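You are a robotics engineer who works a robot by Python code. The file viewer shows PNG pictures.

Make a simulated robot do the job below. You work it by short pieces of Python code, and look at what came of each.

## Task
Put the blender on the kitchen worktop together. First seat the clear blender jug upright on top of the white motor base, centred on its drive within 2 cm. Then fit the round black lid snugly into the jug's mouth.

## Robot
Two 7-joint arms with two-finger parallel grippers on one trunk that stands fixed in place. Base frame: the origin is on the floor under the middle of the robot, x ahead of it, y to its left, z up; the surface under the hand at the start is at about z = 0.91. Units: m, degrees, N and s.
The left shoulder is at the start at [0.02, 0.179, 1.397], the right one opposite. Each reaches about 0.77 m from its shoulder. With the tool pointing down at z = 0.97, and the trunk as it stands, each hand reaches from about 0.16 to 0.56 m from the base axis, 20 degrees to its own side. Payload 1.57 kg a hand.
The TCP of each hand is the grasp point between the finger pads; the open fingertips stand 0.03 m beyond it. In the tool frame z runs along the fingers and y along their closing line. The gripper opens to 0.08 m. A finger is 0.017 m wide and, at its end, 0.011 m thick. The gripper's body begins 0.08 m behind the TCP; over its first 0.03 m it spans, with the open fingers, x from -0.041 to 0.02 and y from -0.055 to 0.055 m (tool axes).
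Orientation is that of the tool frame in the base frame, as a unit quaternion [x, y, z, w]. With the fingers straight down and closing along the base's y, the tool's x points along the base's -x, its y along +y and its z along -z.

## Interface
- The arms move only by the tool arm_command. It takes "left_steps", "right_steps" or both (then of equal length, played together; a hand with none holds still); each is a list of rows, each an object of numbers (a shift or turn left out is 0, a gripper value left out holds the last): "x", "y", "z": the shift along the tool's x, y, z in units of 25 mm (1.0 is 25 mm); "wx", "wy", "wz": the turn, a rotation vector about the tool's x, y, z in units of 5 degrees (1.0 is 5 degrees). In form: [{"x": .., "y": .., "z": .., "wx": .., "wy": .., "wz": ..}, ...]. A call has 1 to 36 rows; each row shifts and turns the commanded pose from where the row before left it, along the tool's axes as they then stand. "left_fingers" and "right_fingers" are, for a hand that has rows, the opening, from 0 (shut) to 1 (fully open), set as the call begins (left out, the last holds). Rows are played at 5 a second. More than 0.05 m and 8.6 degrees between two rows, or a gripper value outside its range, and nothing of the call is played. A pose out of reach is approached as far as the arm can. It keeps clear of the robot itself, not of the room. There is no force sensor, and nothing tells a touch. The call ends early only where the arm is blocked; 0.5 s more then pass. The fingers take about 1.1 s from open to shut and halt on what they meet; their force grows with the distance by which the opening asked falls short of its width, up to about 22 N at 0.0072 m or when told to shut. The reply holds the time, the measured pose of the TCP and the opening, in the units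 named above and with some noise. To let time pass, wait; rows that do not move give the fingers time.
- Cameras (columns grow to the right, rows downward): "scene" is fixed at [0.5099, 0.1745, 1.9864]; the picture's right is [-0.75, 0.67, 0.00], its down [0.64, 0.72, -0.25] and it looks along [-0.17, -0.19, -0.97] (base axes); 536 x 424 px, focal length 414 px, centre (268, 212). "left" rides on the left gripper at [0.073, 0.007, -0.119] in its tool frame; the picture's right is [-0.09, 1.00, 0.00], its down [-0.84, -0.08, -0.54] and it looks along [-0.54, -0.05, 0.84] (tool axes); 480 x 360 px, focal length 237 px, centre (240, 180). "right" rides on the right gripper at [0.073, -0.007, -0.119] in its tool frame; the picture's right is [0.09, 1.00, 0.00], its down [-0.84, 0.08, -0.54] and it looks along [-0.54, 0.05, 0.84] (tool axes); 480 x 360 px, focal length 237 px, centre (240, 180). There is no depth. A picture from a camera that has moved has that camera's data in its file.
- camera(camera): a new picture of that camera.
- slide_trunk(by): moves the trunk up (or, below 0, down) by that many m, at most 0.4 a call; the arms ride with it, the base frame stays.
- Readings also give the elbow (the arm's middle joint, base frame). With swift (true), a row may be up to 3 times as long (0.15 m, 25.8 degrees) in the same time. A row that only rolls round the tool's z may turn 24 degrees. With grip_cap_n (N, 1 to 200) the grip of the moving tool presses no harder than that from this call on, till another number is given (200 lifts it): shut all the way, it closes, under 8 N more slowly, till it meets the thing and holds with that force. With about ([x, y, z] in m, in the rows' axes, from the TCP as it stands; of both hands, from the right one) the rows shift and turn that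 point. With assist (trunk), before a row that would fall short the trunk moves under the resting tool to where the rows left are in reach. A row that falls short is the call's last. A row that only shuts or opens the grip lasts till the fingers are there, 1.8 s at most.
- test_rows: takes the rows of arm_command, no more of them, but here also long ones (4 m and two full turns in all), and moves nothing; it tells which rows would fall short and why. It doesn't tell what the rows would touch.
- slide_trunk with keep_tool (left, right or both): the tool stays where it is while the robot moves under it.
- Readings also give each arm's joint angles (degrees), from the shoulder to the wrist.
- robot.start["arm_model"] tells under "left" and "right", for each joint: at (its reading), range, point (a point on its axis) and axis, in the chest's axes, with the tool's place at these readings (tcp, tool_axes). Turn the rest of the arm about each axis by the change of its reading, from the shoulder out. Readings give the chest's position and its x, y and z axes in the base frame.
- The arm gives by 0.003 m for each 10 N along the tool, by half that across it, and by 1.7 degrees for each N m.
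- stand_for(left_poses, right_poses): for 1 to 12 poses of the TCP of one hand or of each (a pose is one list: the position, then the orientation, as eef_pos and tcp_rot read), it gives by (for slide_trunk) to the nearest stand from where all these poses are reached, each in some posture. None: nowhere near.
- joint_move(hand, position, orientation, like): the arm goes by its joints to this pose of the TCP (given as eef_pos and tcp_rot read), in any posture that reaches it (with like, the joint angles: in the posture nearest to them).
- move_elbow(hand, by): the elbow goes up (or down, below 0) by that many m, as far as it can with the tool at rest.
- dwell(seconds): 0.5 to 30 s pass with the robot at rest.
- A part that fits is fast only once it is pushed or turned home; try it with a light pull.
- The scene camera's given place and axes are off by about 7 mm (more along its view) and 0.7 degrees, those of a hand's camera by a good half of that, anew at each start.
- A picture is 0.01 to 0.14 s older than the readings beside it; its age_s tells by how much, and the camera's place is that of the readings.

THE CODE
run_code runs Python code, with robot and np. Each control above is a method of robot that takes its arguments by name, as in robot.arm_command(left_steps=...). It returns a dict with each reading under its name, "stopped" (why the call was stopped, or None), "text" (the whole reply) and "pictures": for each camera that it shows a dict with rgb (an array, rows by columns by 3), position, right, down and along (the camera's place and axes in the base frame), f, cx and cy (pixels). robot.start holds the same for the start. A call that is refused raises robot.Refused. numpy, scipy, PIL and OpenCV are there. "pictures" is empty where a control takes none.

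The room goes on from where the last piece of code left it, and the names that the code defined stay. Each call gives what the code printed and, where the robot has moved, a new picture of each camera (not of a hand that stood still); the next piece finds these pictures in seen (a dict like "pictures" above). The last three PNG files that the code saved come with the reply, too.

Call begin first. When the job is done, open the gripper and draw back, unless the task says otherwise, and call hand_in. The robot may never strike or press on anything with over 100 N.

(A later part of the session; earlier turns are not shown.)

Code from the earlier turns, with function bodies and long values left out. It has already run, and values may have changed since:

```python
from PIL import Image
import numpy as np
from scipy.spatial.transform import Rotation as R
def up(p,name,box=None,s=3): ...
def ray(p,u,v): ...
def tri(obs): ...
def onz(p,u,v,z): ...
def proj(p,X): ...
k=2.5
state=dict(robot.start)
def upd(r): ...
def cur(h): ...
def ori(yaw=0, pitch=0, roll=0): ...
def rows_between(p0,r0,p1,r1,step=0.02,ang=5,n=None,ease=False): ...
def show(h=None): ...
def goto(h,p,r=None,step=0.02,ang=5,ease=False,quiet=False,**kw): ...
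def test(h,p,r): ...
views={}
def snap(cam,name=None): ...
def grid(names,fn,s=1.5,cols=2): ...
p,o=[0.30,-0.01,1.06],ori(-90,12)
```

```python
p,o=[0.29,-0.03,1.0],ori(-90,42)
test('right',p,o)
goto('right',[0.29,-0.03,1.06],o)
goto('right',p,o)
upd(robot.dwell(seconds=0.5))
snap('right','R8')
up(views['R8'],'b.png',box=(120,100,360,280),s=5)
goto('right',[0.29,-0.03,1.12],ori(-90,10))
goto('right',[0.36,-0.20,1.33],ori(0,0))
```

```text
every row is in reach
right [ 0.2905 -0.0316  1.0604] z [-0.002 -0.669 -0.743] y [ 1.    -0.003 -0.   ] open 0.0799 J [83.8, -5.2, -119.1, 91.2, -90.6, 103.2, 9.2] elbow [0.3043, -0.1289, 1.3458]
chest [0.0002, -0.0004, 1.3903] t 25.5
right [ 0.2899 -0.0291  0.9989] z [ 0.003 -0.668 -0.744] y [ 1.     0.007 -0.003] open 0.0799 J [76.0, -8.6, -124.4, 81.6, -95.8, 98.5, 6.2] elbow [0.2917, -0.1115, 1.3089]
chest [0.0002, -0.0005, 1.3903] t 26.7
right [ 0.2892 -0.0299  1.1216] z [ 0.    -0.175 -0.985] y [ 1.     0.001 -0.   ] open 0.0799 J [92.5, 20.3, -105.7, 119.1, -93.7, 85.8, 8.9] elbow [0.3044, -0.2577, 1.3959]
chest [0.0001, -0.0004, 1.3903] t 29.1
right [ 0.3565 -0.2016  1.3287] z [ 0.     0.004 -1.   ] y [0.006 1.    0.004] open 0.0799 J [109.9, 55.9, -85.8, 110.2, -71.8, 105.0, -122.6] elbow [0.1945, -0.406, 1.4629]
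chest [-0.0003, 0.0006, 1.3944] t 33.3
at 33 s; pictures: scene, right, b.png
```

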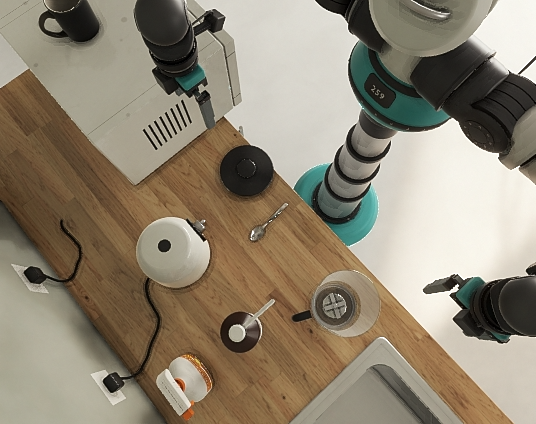

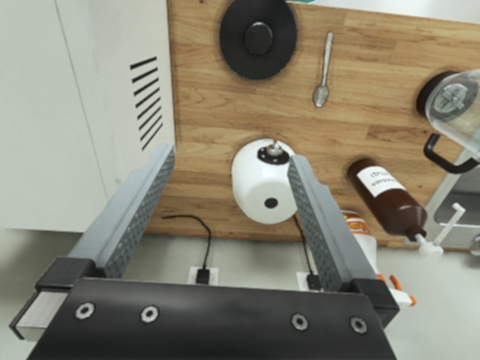

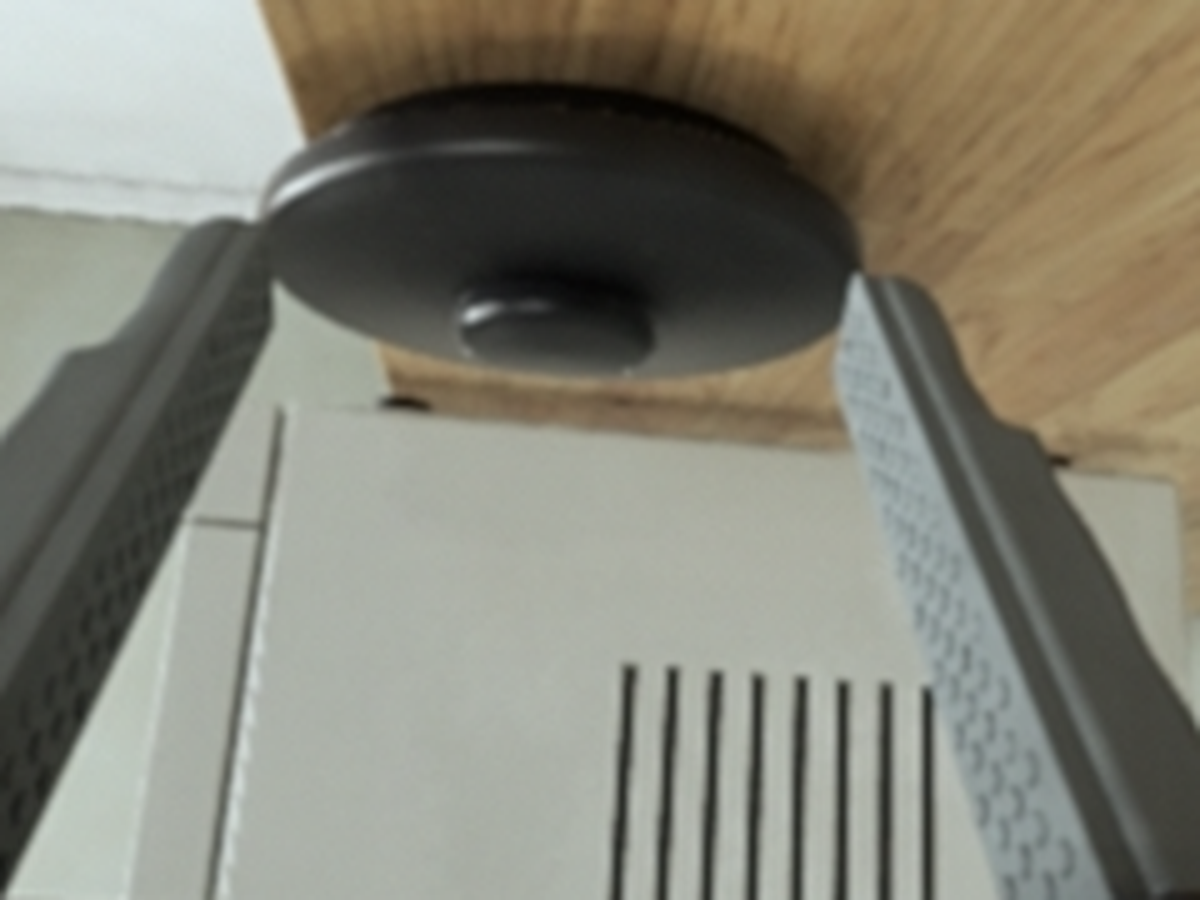

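```python
snap('right','R9');snap('scene','S3')
for nm,p,o in [('L3',[0.40,0.255,1.28],ori(0,-15)),('L4',[0.36,0.22,1.27],ori(-55,0)),('L5',[0.33,0.06,1.20],ori(-70,0)),('L6',[0.38,0.02,1.20],ori(-25,0)),('L7',[0.33,0.12,1.24],ori(40,-5))]:
    test('left',p,o)
    goto('left',p,o)
    upd(robot.dwell(seconds=0.5))
    snap('left',nm)
grid(['L3','L4','L5','L6','L7','R9'],'a.png')
```

```text
every row is in reach
left [0.3988 0.2561 1.2803] z [-0.258  0.002 -0.966] y [0.    1.    0.002] open 0.0803 J [-47.6, 139.6, 39.6, 85.8, 130.2, -88.8, 25.8] elbow [0.2074, 0.3518, 1.5364]
chest [-0.0016, 0.0009, 1.3942] t 35.6
every row is in reach
left [0.3591 0.219  1.2683] z [-0.    -0.004 -1.   ] y [ 0.818  0.575 -0.003] open 0.0803 J [-42.0, 127.2, 46.4, 114.2, 114.1, -77.6, -6.9] elbow [0.1635, 0.3984, 1.5249]
chest [-0.0003, 0.001, 1.3949] t 38.8
left hand would fall short: row 5 (row 5: joint 1, 2 at its end (1 is at the shoulder); short by 0.007 m and 1.0 degrees; another posture of the arm reaches the last pose; with assist the robot looks for a place from which the rows are in reach)
left [0.3316 0.067  1.2035] z [ 0.007  0.003 -1.   ] y [0.937 0.348 0.007] open 0.0803 J [-65.8, 146.8, 67.4, 119.7, 103.3, -73.0, 10.8] elbow [0.2592, 0.3153, 1.4868]
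chest [0.0002, 0.0007, 1.3907] t 41.7
left hand would fall short: row 1, 2, 3, 4, 5, 6 (row 1: joint 1, 2 at its end (1 is at the shoulder); short by 0.01 m and 6.0 degrees; another posture of the arm reaches the last pose; with assist the robot looks for a place from which the rows are in reach)
left [0.3333 0.0662 1.2042] z [-0.001 -0.004 -1.   ] y [ 0.922  0.387 -0.002] open 0.0803 J [-65.7, 146.8, 67.2, 118.9, 104.1, -72.8, 12.3] elbow [0.2592, 0.3153, 1.4868]
chest [0.0003, 0.0007, 1.3907] t 42.7
every row is in reach
left [0.3287 0.1194 1.2383] z [-0.065 -0.054 -0.996] y [-0.645  0.764  0.001] open 0.0803 J [-50.5, 139.1, 53.7, 119.7, 117.4, -68.7, 103.7] elbow [0.2154, 0.3539, 1.5267]
chest [0.0009, 0.0006, 1.3942] t 48.1
at 49 s; pictures: scene, left, a.png
```

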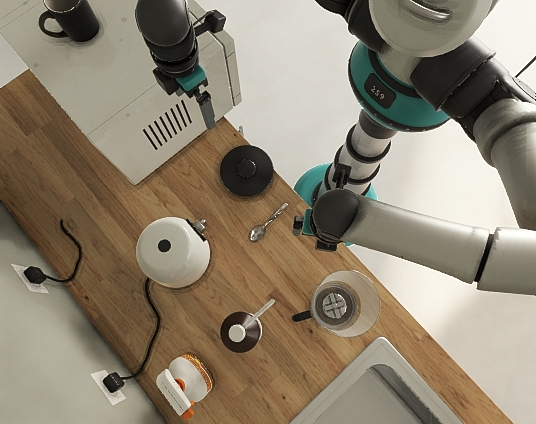

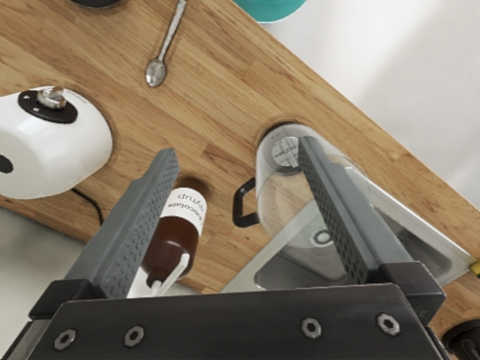

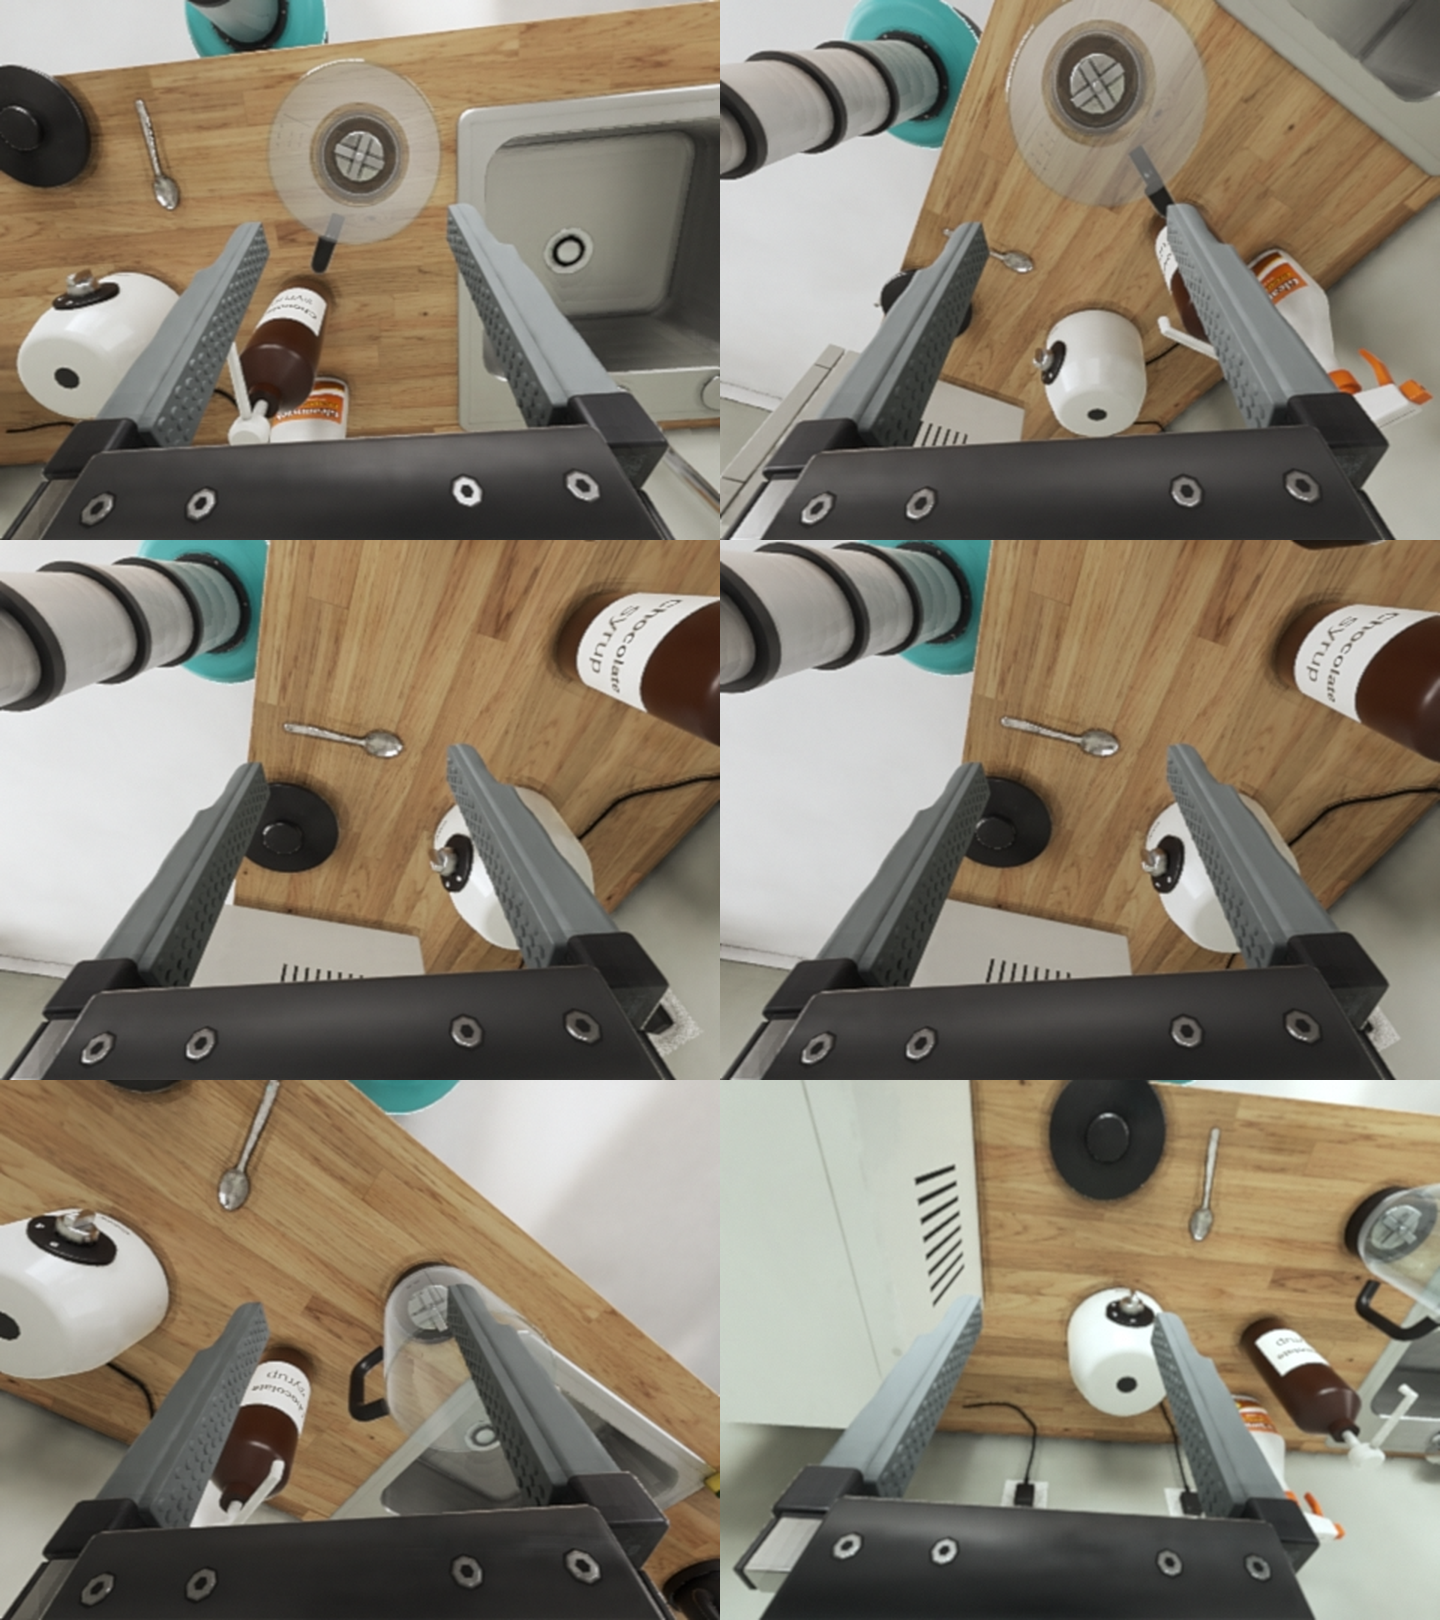

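```python
import cv2, itertools
from scipy.optimize import least_squares
from scipy import ndimage as ndi
cal={c:np.zeros(6) for c in ['left','right','scene']}
def corr(p,c=None,extra=None):
    c=cal[p['cam']] if c is None else c
    if extra is not None: c=c+extra
    M=np.stack([p['right'],p['down'],p['along']],1).astype(float)
    U,_,Vt=np.linalg.svd(M);M=U@Vt
    M2=M@R.from_rotvec(c[3:6]).as_matrix()
    q=dict(p);q['position']=np.array(p['position'])+M@c[:3];q['right'],q['down'],q['along']=M2.T
    return q
X0,X1,Y0,Y1,RES=0.2,0.85,-0.35,0.45,0.001
gx,gy=np.meshgrid(np.arange(X0,X1,RES),np.arange(Y0,Y1,RES),indexing='ij')
def ortho(p,z):
    Xs=np.stack([gx.ravel(),gy.ravel(),np.full(gx.size,z)],1)
    uv=proj(p,Xs).reshape(gx.shape+(2,)).astype(np.float32)-0.5
    dep=((Xs-p['position'])@p['along']).reshape(gx.shape)
    im=cv2.remap(p['rgb'].astype(np.uint8),uv[...,0],uv[...,1],cv2.INTER_CUBIC)
    f=cv2.GaussianBlur(im.astype(np.float32),(0,0),1.0)
    m=(f[...,0]>f[...,2]*1.3)&(f[...,1]>f[...,2]*1.12)&(f[...,1]>50)&(dep>0.05)
    H,W=p['rgb'].shape[:2]
    m&=(uv[...,0]>2)&(uv[...,0]<W-3)&(uv[...,1]>2)&(uv[...,1]<H-3)
    g=np.log(f.mean(2)+5);g=cv2.GaussianBlur(g,(0,0),0.8)-cv2.GaussianBlur(g,(0,0),6)
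    return im,g,ndi.binary_erosion(m,iterations=4)
names=['L0','L1','L2','L3','L4','L5','L7','R0','R1','R2','R3','R4','R5','R6','R7','R9','S3']
def match(zp,srch=18,h=22,thr=0.72):
    C={n:corr(views[n]) for n in names}
    O={n:ortho(C[n],zp) for n in names}
    ok={n:ndi.minimum_filter(O[n][2].astype(np.uint8),2*h+1,mode='constant')>0 for n in names}
    M=[]
    for a,b in itertools.combinations(names,2):
        mk=(ok[a]&ok[b]).astype(np.uint8)
        if mk.sum()<50: continue
        pts=cv2.goodFeaturesToTrack(O[a][1],25,0.05,22,mask=mk,blockSize=21)
        if pts is None: continue
        for j,i in pts[:,0].astype(int):
            if i-h-srch<0 or j-h-srch<0 or i+h+srch>=gx.shape[0] or j+h+srch>=gx.shape[1]: continue
            r=cv2.matchTemplate(O[b][1][i-h-srch:i+h+srch+1,j-h-srch:j+h+srch+1],O[a][1][i-h:i+h+1,j-h:j+h+1],cv2.TM_CCOEFF_NORMED)
            ii,jj=np.unravel_index(r.argmax(),r.shape)
            if r.max()<thr or min(ii,jj)==0 or max(ii,jj)==2*srch: continue
            di=0.5*(r[ii-1,jj]-r[ii+1,jj])/(r[ii-1,jj]-2*r[ii,jj]+r[ii+1,jj]);dj=0.5*(r[ii,jj-1]-r[ii,jj+1])/(r[ii,jj-1]-2*r[ii,jj]+r[ii,jj+1])
            A=[gx[i,j],gy[i,j],zp];B=[A[0]+(ii+di-srch)*RES,A[1]+(jj+dj-srch)*RES,zp]
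            M.append((names.index(a),names.index(b),*proj(C[a],A)[0],*proj(C[b],B)[0]))
    return np.array(M),O
def solve(M,z0):
    ia,ib=M[:,0].astype(int),M[:,1].astype(int)
    def res(x,raw=False):
        cc={'left':x[0:6],'right':x[6:12],'scene':x[12:18]};z=x[18];ex=x[19:].reshape(-1,6)
        Cs=[corr(views[n],cc[views[n]['cam']],ex[i]) for i,n in enumerate(names)]
        Pz=np.array([c['position'] for c in Cs]);Rm=np.array([np.stack([c['right'],c['down'],c['along']],1) for c in Cs]);K=np.array([[c['f'],c['cx'],c['cy']] for c in Cs])
        def bp(i,uv):
            d=np.einsum('nij,nj->ni',Rm[i],np.c_[(uv-K[i,1:])/K[i,:1],np.ones(len(i))]);return (Pz[i]+d*((z-Pz[i,2])/d[:,2])[:,None])[:,:2]
        e=(bp(ia,M[:,2:4])-bp(ib,M[:,4:6]))
        if raw: return e
        e=e/0.001; e=e/np.sqrt(np.sqrt(1+(e**2).sum(1,keepdims=True)))
        pr=np.r_[x[0:12]/np.tile([.003]*3+[.005]*3,2),x[12:18]/np.array([.007]*3+[.01]*3),(ex/np.array([.0005]*3+[.0012]*3)).ravel()]
        return np.r_[e.ravel()*0.6,pr]
    x0=np.r_[cal['left'],cal['right'],cal['scene'],z0,np.zeros(6*len(names))]
    s=least_squares(res,x0,x_scale=0.001,max_nfev=30)
    e=res(s.x,True);print('n',len(M),'median err mm',np.median(np.linalg.norm(e,axis=1))*1000,'before',np.median(np.linalg.norm(res(x0,True),axis=1))*1000)
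    return s
zp=0.91
for it,sr in enumerate([20,8]):
    M,O=match(zp,sr);s=solve(M,zp);x=s.x
    cal={'left':x[0:6],'right':x[6:12],'scene':x[12:18]};zp=x[18]
    print({k:v.round(4) for k,v in cal.items()},zp)
cov=np.linalg.inv(s.jac.T@s.jac);print(np.sqrt(np.diag(cov))[:19].round(4))
EX={n:x[19:].reshape(-1,6)[i] for i,n in enumerate(names)}
print({n:(EX[n]*1000).round(1) for n in names})
print({n:int(((M[:,0]==i)|(M[:,1]==i)).sum()) for i,n in enumerate(names)})
```

```text
n 2726 median err mm 0.23828171742254312 before 8.010067042945286
{'left': array([ 0.0022, -0.002 ,  0.0051, -0.0058, -0.0039,  0.0043]), 'right': array([ 0.0053, -0.0039, -0.0045,  0.0032,  0.0022, -0.0028]), 'scene': array([ 0.0035, -0.0039, -0.006 ,  0.003 , -0.0066, -0.0007])} 0.9113552231463082
n 2927 median err mm 0.23813709200855143 before 1.2984963510128298
{'left': array([ 0.0021, -0.002 ,  0.0051, -0.0058, -0.0039,  0.0045]), 'right': array([ 0.0053, -0.0039, -0.0046,  0.0033,  0.002 , -0.0025]), 'scene': array([ 0.0036, -0.0035, -0.006 ,  0.0035, -0.0067, -0.0004])} 0.9113990240294034
[0.0004 0.0007 0.001  0.0007 0.0009 0.0012 0.0003 0.0007 0.0009 0.0007
 0.001  0.0012 0.0028 0.0027 0.0017 0.0027 0.0028 0.0019 0.001 ]
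{'L0': array([ 0.7, -0.2, -0.6,  0.3,  1.1,  0.1]), 'L1': array([ 0.2,  0.6, -0.4, -2.5,  0.6, -1.1]), 'L2': array([-0. , -0.2, -0.3,  0.1, -1. , -0.2]), 'L3': array([-0.4, -0.2,  0.3,  0.8, -0.2,  0.5]), 'L4': array([-0. , -0. ,  1. ,  0.3, -0.9,  0.5]), 'L5': array([-0.2,  0.4,  0.3, -0.1,  0.1,  0.3]), 'L7': array([-0.2, -0.5, -0.1,  0.7,  0.1,  0.1]), 'R0': array([ 0.3, -0.1,  0.2, -0.3,  1.1, -0.1]), 'R1': array([ 0.3,  0.5, -0.7, -1.1,  0.7, -0.5]), 'R2': array([-0.1, -0. ,  0. ,  0.2, -1.1,  1.1]), 'R3': array([-0.4,  0.4, -0. , -0.9, -0.6, -1. ]), 'R4': array([-0.5, -0.1,  0.4,  0.5, -0.6, -0.2]), 'R5': array([ 0.1, -0.1, -0. ,  0. ,  0.4,  0.4]), 'R6': array([ 0. , -0.3,  0. ,  0.2, -0.3, -1.8]), 'R7': array([ 0.2, -0.4,  0.4,  0.4,  0.4, -1. ]), 'R9': array([ 0.1, -0. , -0.4,  1.2,  0.1,  2.8]), 'S3': array([ 0. , -0. , -0. ,  0. , -0.1, -0. ])}
{'L0': 365, 'L1': 312, 'L2': 361, 'L3': 315, 'L4': 335, 'L5': 373, 'L7': 367, 'R0': 318, 'R1': 362, 'R2': 331, 'R3': 316, 'R4': 387, 'R5': 323, 'R6': 385, 'R7': 264, 'R9': 358, 'S3': 382}
at 49 s; pictures: none, as the robot has not moved
```

```python
from PIL import ImageDraw
ZT=zp
def V(n): return corr(views[n],extra=EX.get(n))
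def circ(c,r,n=72,nrm=None):
    t=np.linspace(0,2*np.pi,n,endpoint=False);P=np.stack([r*np.cos(t),r*np.sin(t),0*t],1)
    if nrm is not None: P=R.from_rotvec([nrm[0],nrm[1],0]).apply(P)
    return P+np.array(c)
def edges(p,c,r,w=4,n=72,nrm=None,sign=0):
    P=proj(p,circ(c,r,n,nrm));T=np.roll(P,-1,0)-np.roll(P,1,0);N=np.stack([T[:,1],-T[:,0]],1);N/=np.linalg.norm(N,axis=1,keepdims=True)
    N*=np.sign(((P-P.mean(0))*N).sum(1))[:,None]
    s=np.arange(-w,w+.01,.25);Q=P[:,None]+N[:,None]*s[None,:,None]-0.5
    im=ndi.gaussian_filter(p['rgb'].astype(float),(0.6,0.6,0))
    I=np.stack([ndi.map_coordinates(im[...,k],[Q[...,1],Q[...,0]],order=3,mode='nearest') for k in range(3)],-1)
    D=np.gradient(I,axis=1)*4
    G=np.linalg.norm(D,axis=2) if sign==0 else sign*D.sum(2)
    j=G.argmax(1);g=G.max(1);H,W=im.shape[:2]
    okk=(j>0)&(j<len(s)-1)&(g>3)&(P[:,0]>3)&(P[:,0]<W-3)&(P[:,1]>3)&(P[:,1]<H-3)
    return (P+N*s[j][:,None])[okk]
def fitcirc(ns,c,r,ws=(5,3,2),sign=0,fixr=False,tilt=False):
    x=np.r_[c,r,0,0];Vs=[V(n) for n in ns]
    for w in ws:
        E=[edges(p,x[:3],x[3],w,nrm=x[4:],sign=sign) for p in Vs]
        def res(y):
            out=[]
            for p,e in zip(Vs,E):
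                if len(e)==0: continue
                P=proj(p,circ(y[:3],y[3],360,y[4:]));d=e[:,None]-P[None];j=(d**2).sum(2).argmin(1)
                T=P[(j+1)%360]-P[j-1];T/=np.linalg.norm(T,axis=1,keepdims=True);dd=e-P[j]
                out.append(dd[:,0]*T[:,1]-dd[:,1]*T[:,0])
            out.append([(y[3]-r)*(1e5 if fixr else 0),y[4]*(0 if tilt else 1e4),y[5]*(0 if tilt else 1e4)])
            return np.concatenate(out)
        s=least_squares(res,x,loss='cauchy',f_scale=0.5,x_scale=0.001);x=s.x
    print('fit',x[:4].round(4),'tilt',np.degrees(x[4:]).round(1),'med px',np.median(abs(s.fun)).round(2),'n',len(s.fun))
    return x
def overlay(ns,circs,fn,size=400,cols=3,pad=1.25):
    rows=(len(ns)+cols-1)//cols;G=Image.new('RGB',(size*min(cols,len(ns)),size*rows))
    for i,n in enumerate(ns):
        p=V(n);Ps=[proj(p,circ(c[:3],c[3],48,c[4:6] if len(c)>4 else None)) for c in circs];A=np.vstack(Ps)
        m=(A.max(0)+A.min(0))/2;h=int((A.max(0)-A.min(0)).max()/2*pad)+3;x0,y0=int(m[0]-h),int(m[1]-h)
        im=Image.fromarray(p['rgb'].astype(np.uint8)).crop((x0,y0,x0+2*h,y0+2*h)).resize((size,size),Image.LANCZOS);d=ImageDraw.Draw(im)
        for P,col in zip(Ps,['red','cyan','yellow','lime','magenta']):
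            for u,v in (P-[x0,y0])*size/(2*h): d.ellipse([u-1,v-1,u+1,v+1],fill=col)
        d.text((4,4),n,fill='blue');G.paste(im,((i%cols)*size,(i//cols)*size))
    G.save(fn)
print(tri([(V('S0'),410/k,613/k),(V('R0'),592/k,428/k),(V('L0'),232/k,550/k),(V('R1'),584/k,671/k)]))
print(tri([(V('S0'),616/k,419/k),(V('L0'),73/k,168/k),(V('R1'),534/k,183/k),(V('R7'),549/k,505/k)]))
print(tri([(V('S0'),836/k,764/k),(V('L0'),637/k,213/k),(V('L1'),586/k,326/k)]))
d0=tri([(V('R0'),592/k,428/k),(V('L0'),232/k,550/k),(V('R1'),584/k,671/k)])[0]
drive=fitcirc(['R0','R1','R4','R5','R9','L0','L2','L3','L4'],d0,0.013,sign=1)
b0=tri([(V('S0'),836/k,764/k),(V('L0'),637/k,213/k),(V('L1'),586/k,326/k)])[0]
rim=fitcirc(['L0','L1','L3','L4','S3','R3'],[b0[0],b0[1],1.11],0.068,ws=(7,5,3,2))
k0=tri([(V('L0'),73/k,168/k),(V('R1'),534/k,183/k),(V('R7'),549/k,505/k)])[0]
lid=fitcirc(['R1','R4','R6','R7','R9','L0','L3','S3'],k0-[0,0,0.014],0.068,ws=(7,5,3,2),sign=1)
knob=np.r_[k0,0.023]
overlay(['L0','L1','L3','L4','S3','R3','R2','L7','L2'],[rim],'a.png')
overlay(['R1','R4','R6','R7','R8','L5'],[lid,knob],'b.png',size=480)
overlay(['R0','R1','R4','R5','L3','S3'],[drive,np.r_[drive[:3],0.045]],'c.png',size=300,pad=1.8)
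```

```text
(array([ 0.5763, -0.1108,  1.0602]), [0.001, 0.0006, 0.0007, 0.0006])
(array([ 0.2893, -0.1658,  0.9462]), [0.0007, 0.001, 0.0008, 0.0009])
(array([0.363 , 0.2527, 0.9396]), [0.0004, 0.0003, 0.0002])
fit [ 0.577  -0.1101  1.0608  0.0141] tilt [0. 0.] med px 0.01 n 651
fit [0.3637 0.2527 1.1193 0.0666] tilt [ 0. -0.] med px 0.48 n 387
fit [ 0.2907 -0.1653  0.9332  0.0724] tilt [0. 0.] med px 0.25 n 444
at 49 s; pictures: a.png, b.png, c.png
```

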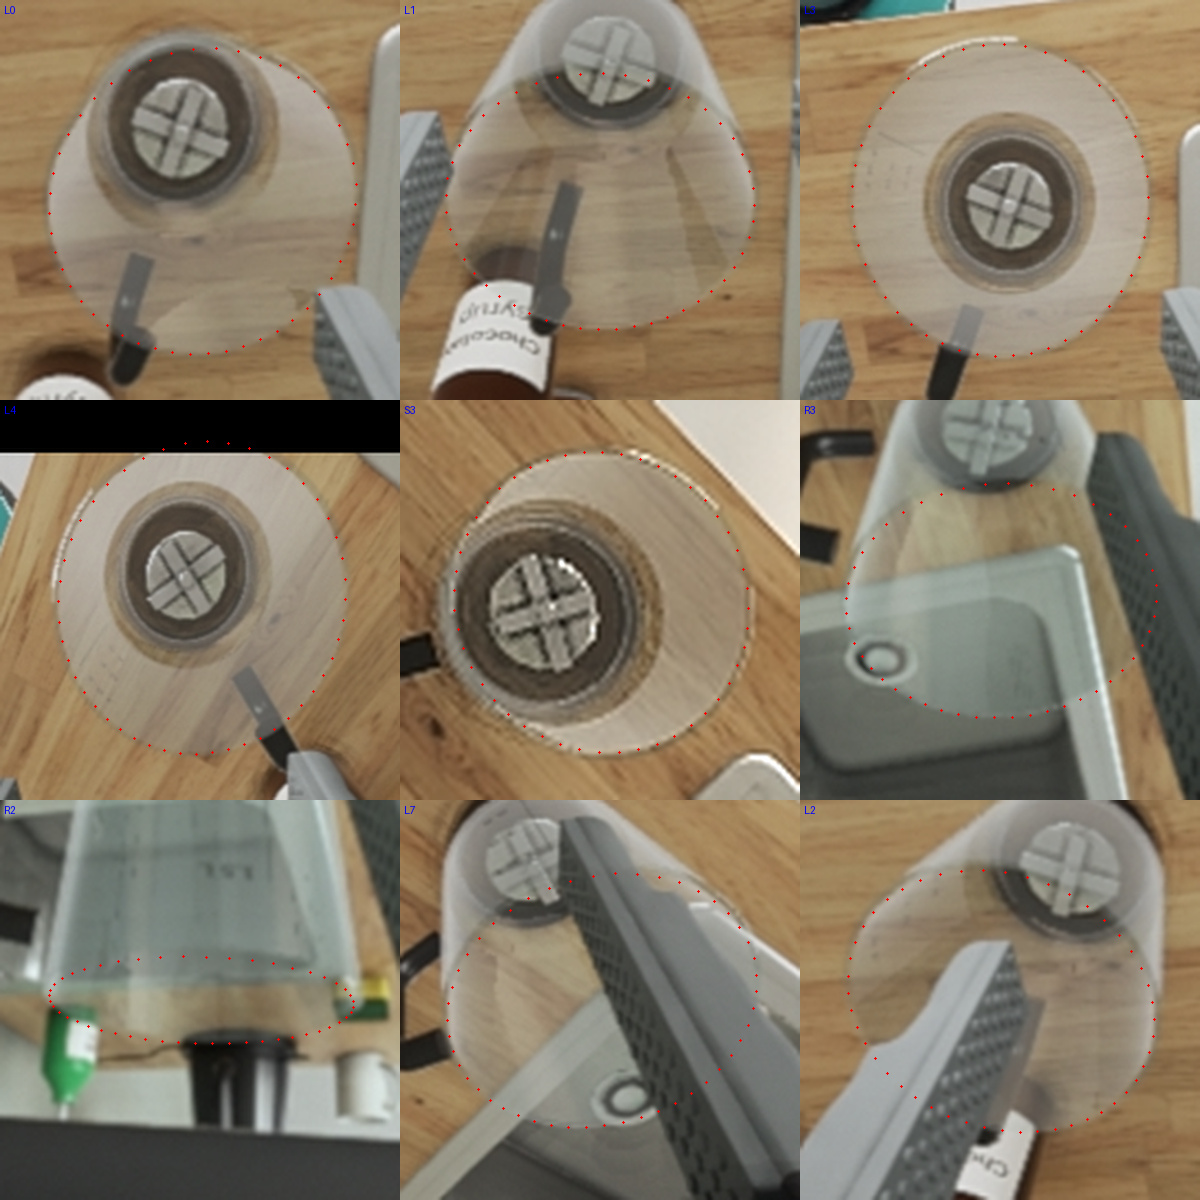

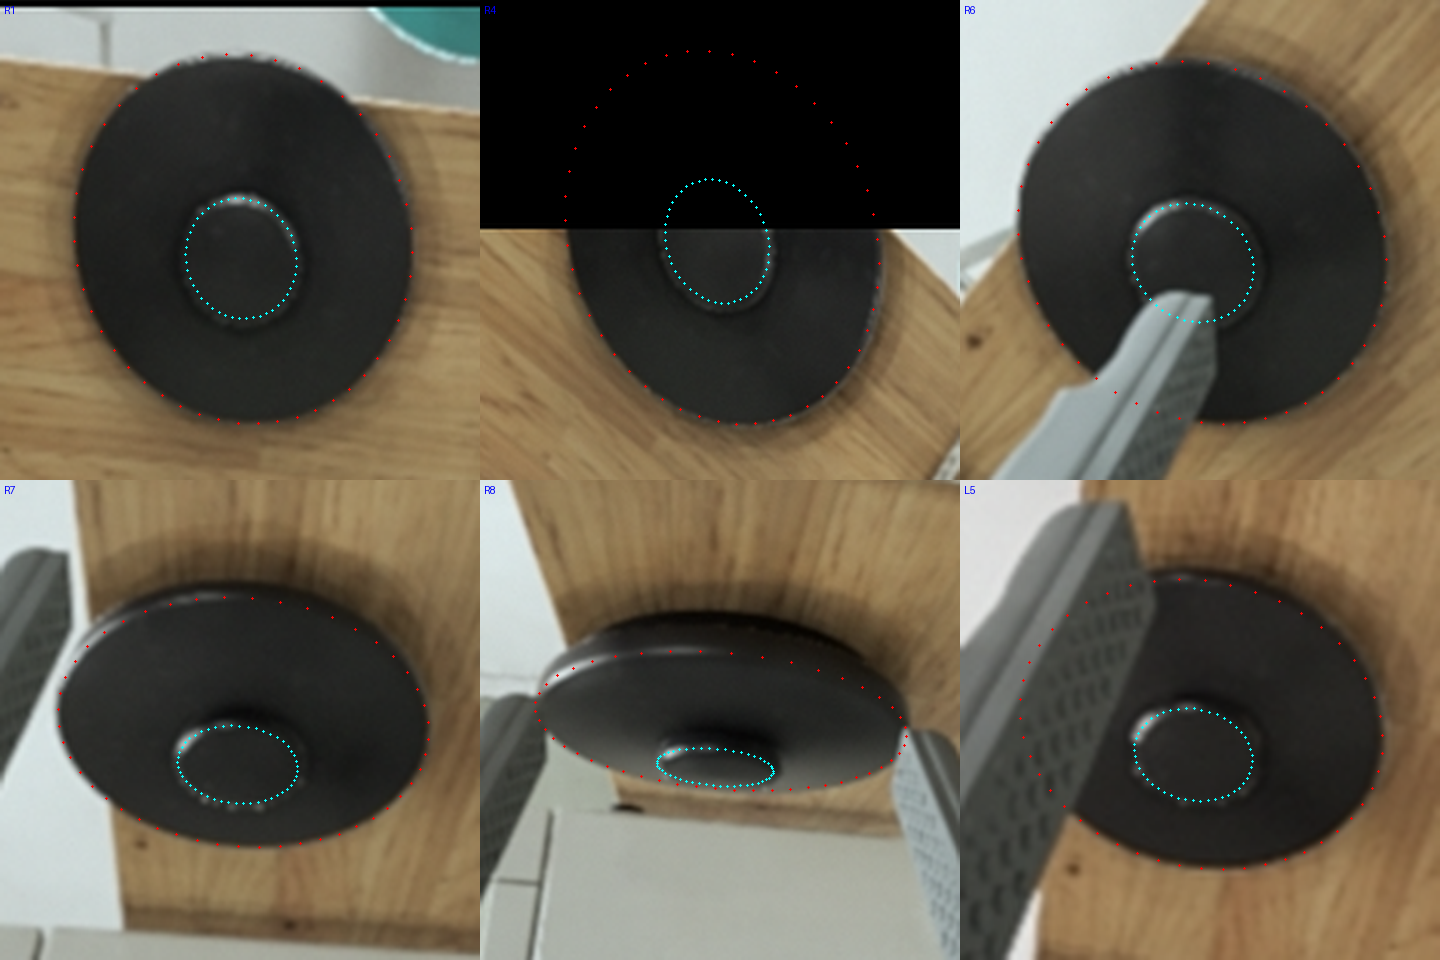

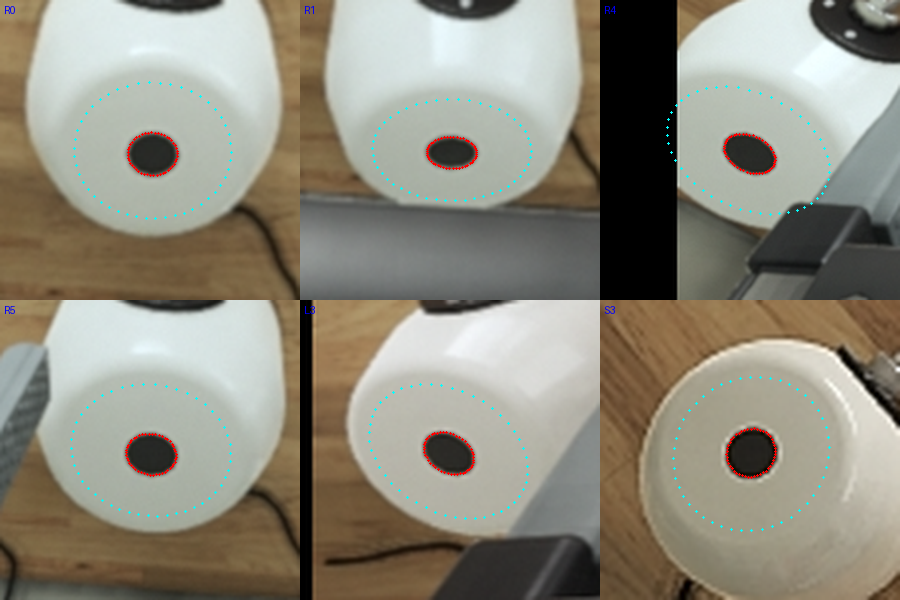

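```python
JC=np.array([0.3635,0.2527])
overlay(['R2','R3'],[np.r_[JC,1.12,0.068],np.r_[JC,1.06,0.063],np.r_[JC,0.99,0.057],np.r_[JC,ZT,0.046],np.r_[JC,ZT+0.025,0.046]],'a.png',size=700,cols=2,pad=1.1)
goto('left',[0.30,0.46,1.27],ori(0,0))
test('left',[0.30,0.46,1.20],ori(-70,15))
for phi in [-130,-110]:
    u=np.array([np.cos(np.radians(phi)),np.sin(np.radians(phi))])
    p=np.r_[JC+0.063*u,1.085];o=ori(phi+90,0,4.5)
    print(phi,p,o.apply([0,0,1]));test('right',p,o)
    test('right',p+[0,0,0.18],o)
test('right',[0.577-0.063,-0.11,1.085+0.15],ori(-90,0,4.5))
test('right',[0.577-0.063,-0.11,1.085+0.18],ori(-90,0,4.5))
```

```text
left [0.2999 0.4588 1.2707] z [-0.004 -0.004 -1.   ] y [-0.     1.    -0.004] open 0.0803 J [-27.5, 89.1, 45.7, 98.9, 92.4, -108.1, 8.7] elbow [0.0426, 0.4702, 1.3984]
chest [0.0001, -0.0006, 1.3921] t 52.7
every row is in reach
-130 [0.32300438 0.2044392  1.085     ] [ 0.05043253  0.06010315 -0.99691733]
every row is in reach
every row is in reach
-110 [0.34195273 0.19349936 1.085     ] [ 0.02683459  0.07372743 -0.99691733]
every row is in reach
every row is in reach
every row is in reach
every row is in reach
at 53 s; pictures: scene, left, a.png
```

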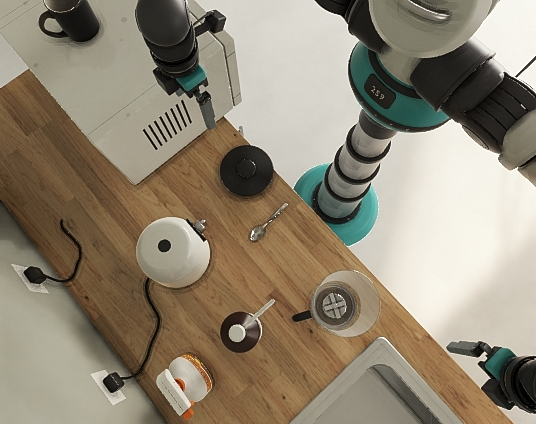

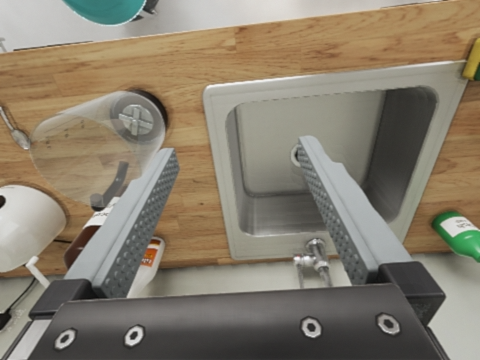

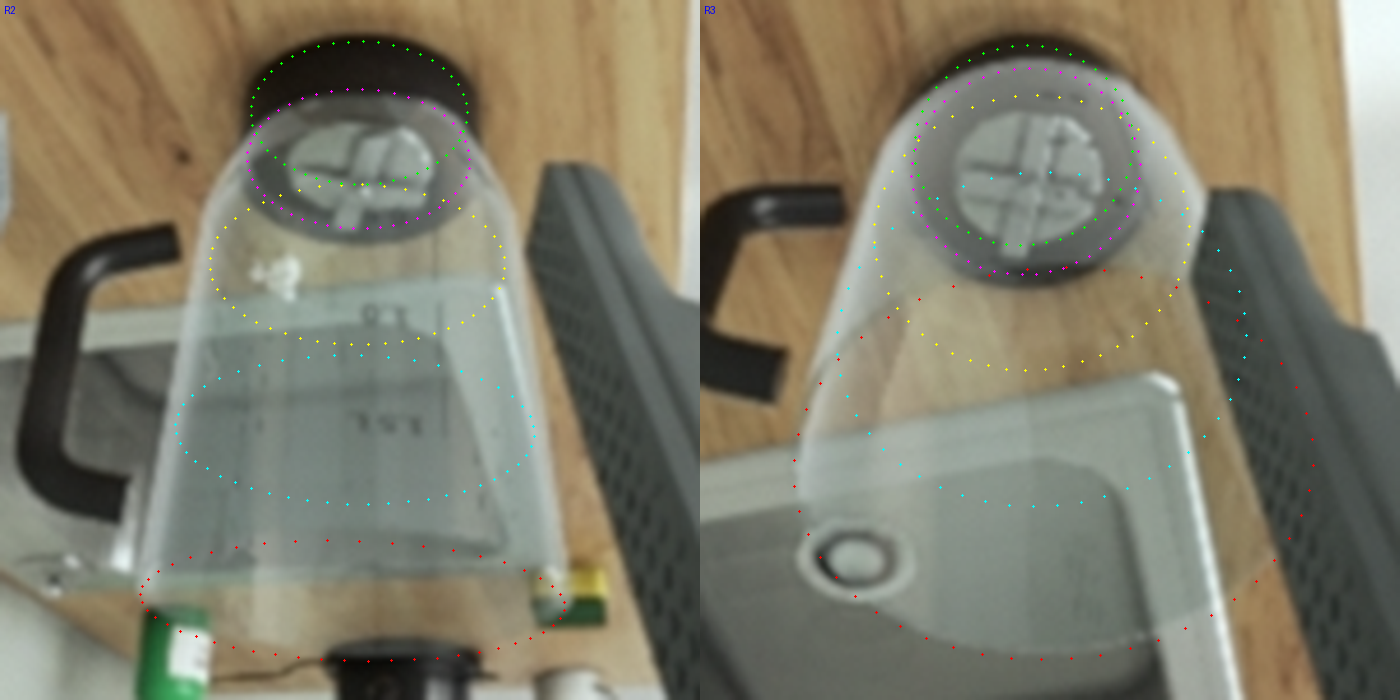

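```python
goto('left',[0.30,0.47,1.16],ori(-72,22))
phi=-125;u=np.array([np.cos(np.radians(phi)),np.sin(np.radians(phi))])
pg=np.r_[JC+0.066*u,1.09];og=ori(phi+90,0,2.5);zt=og.apply([0,0,1])
goto('right',[0.33,0.0,1.27],ori(-20,0))
goto('right',pg-zt*0.10,og,right_fingers=0.6)
goto('right',pg-zt*0.08,og)
upd(robot.dwell(seconds=0.5))
snap('right','R10');snap('left','L10')
overlay(['R10','L10'],[np.r_[JC,1.12,0.068]],'a.png',size=700,cols=2,pad=1.5)
```

```text
left [0.3024 0.4724 1.1593] z [ 0.119 -0.35  -0.929] y [0.952 0.306 0.007] open 0.0803 J [-34.7, 79.6, 38.0, 85.9, 102.7, -89.1, -82.6] elbow [0.0179, 0.4715, 1.3485]
chest [0.0004, 0.0003, 1.3894] t 56.1
right [3.3140e-01 8.0000e-04 1.2695e+00] z [-0.011 -0.002 -1.   ] y [ 0.339  0.941 -0.006] open 0.0799 J [105.8, 22.5, -91.4, 109.5, -74.2, 89.8, -73.4] elbow [0.291, -0.2663, 1.4732]
chest [-0.0004, 0.0007, 1.3983] t 58.8
right [0.3246 0.1957 1.1896] z [ 0.029  0.037 -0.999] y [0.574 0.818 0.047] open 0.0482 J [97.8, -14.5, -97.8, 77.2, -82.0, 80.1, -54.1] elbow [0.295, -0.0771, 1.43]
chest [0.0001, 0.0002, 1.3963] t 61.4
right [0.3237 0.198  1.1691] z [ 0.029  0.037 -0.999] y [0.574 0.818 0.047] open 0.0482 J [95.8, -14.9, -99.8, 77.2, -83.7, 78.2, -53.7] elbow [0.2911, -0.0769, 1.4197]
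chest [0.0, 0.0003, 1.3963] t 62.0
at 62 s; pictures: scene, right, left, a.png
```

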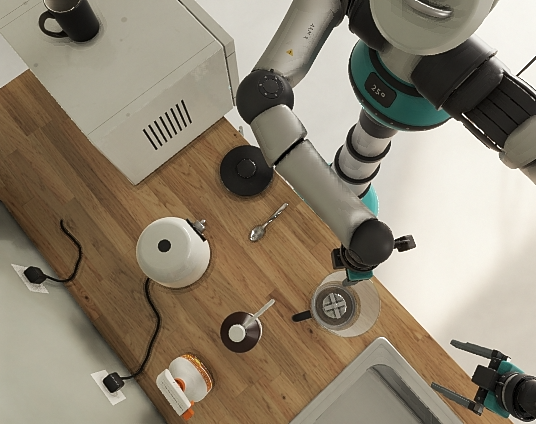

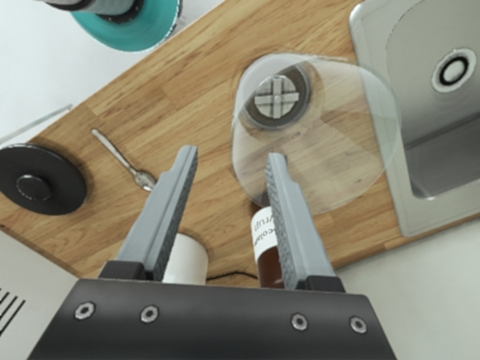

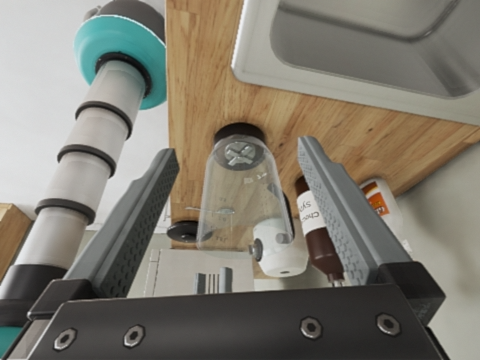

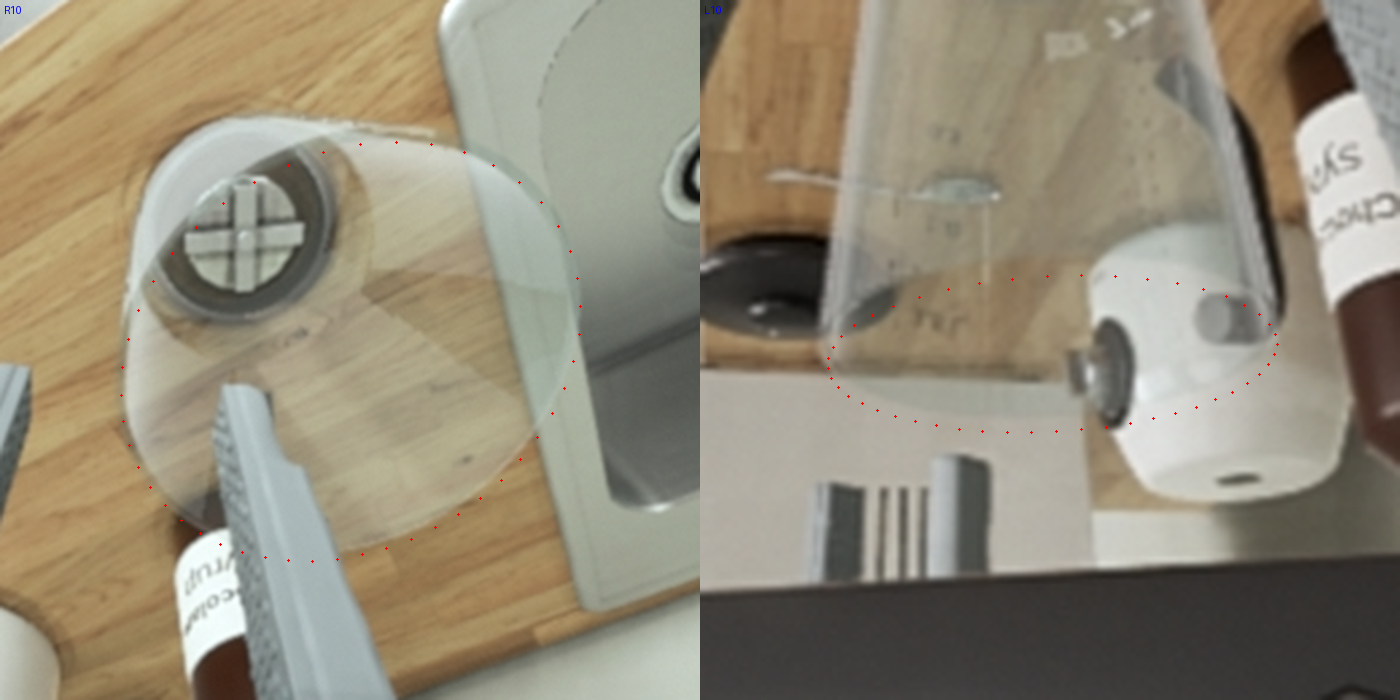

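```python
rim=fitcirc(['L0','L1','L3','L4','R10','L10','R3','R2'],[JC[0],JC[1],1.114],0.068,ws=(3,2,2))
overlay(['R10','L10','L3','R2'],[rim],'a.png',size=600,cols=2,pad=1.2)
pg=np.r_[JC+0.066*u,1.083]
goto('right',pg,og,step=0.01)
upd(robot.dwell(seconds=0.5))
snap('right','R11');snap('left','L11');show('right')
```

```text
fit [0.3641 0.253  1.1165 0.0675] tilt [ 0. -0.] med px 0.66 n 464
right [0.3247 0.1968 1.0822] z [ 0.023  0.033 -0.999] y [0.575 0.817 0.04 ] open 0.0482 J [86.3, -17.2, -107.8, 72.0, -89.6, 71.2, -55.0] elbow [0.2911, -0.0661, 1.3699]
chest [0.0, 0.0004, 1.3963] t 64.6
right [0.3245 0.1968 1.0824] z [ 0.025  0.034 -0.999] y [0.574 0.818 0.042] open 0.0482 J [86.3, -17.2, -107.8, 72.1, -89.6, 71.2, -55.0] elbow [0.2911, -0.0661, 1.3699]
chest [0.0, 0.0003, 1.3963] t 65.1
at 65 s; pictures: scene, right, a.png
```

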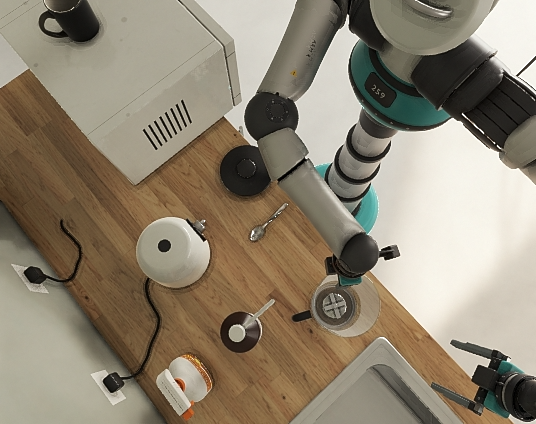

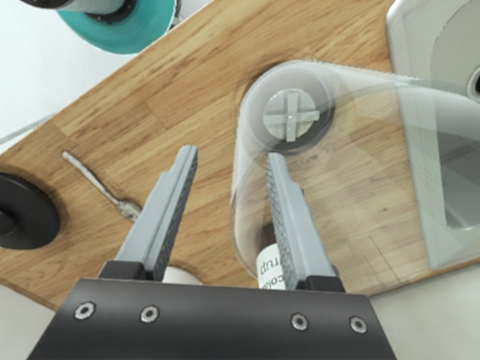

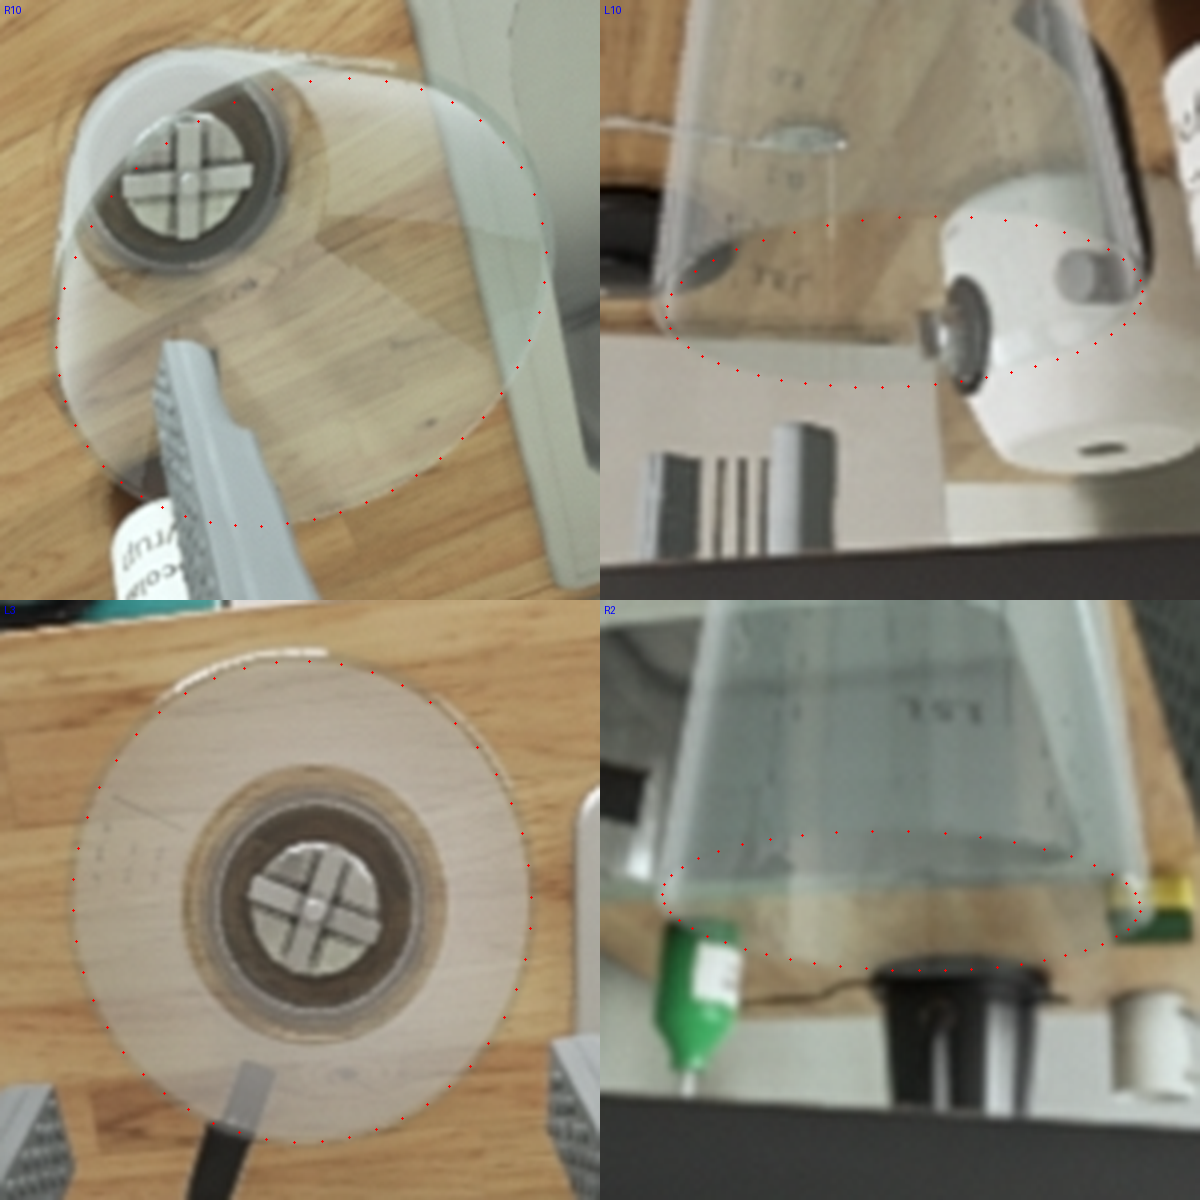

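```python
def grip(h,v,n=1,**kw):
    r=upd(robot.arm_command(**{h+'_steps':[{}]*n,h+'_fingers':v},**kw));print(h,'opening',state[h+'_opening'],r['stopped']);return r
grip('right',0.2);grip('right',0.0);upd(robot.dwell(seconds=0.5))
show('right');G0=cur('right');snap('right','R12');snap('left','L12')
goto('right',G0[0]+[0,0,0.025],G0[1],step=0.005)
upd(robot.dwell(seconds=0.7));show('right')
snap('right','R13');snap('left','L13')
grid(['R12','R13','L12','L13'],'a.png')
```

```text
right opening 0.0161 None
right opening 0.0046 None
right [0.3237 0.1973 1.0852] z [ 0.028  0.044 -0.999] y [0.57  0.82  0.052] open 0.0046 J [86.4, -16.8, -107.7, 72.9, -90.1, 70.5, -54.8] elbow [0.2901, -0.0673, 1.3704]
chest [-0.0003, 0.0005, 1.3963] t 67.1
right [0.3265 0.1962 1.1088] z [ 0.018  0.03  -0.999] y [0.574 0.818 0.035] open 0.0141 J [89.1, -16.6, -105.3, 73.3, -87.5, 73.7, -55.1] elbow [0.2936, -0.0694, 1.3854]
chest [-0.0002, 0.0006, 1.3963] t 68.6
right [0.3249 0.1957 1.1077] z [ 0.017  0.028 -0.999] y [0.574 0.818 0.033] open 0.0029 J [88.9, -16.7, -105.4, 73.1, -87.6, 73.6, -55.3] elbow [0.289, -0.07, 1.3831]
chest [0.0001, 0.0004, 1.3963] t 69.5
at 70 s; pictures: scene, right, a.png
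```

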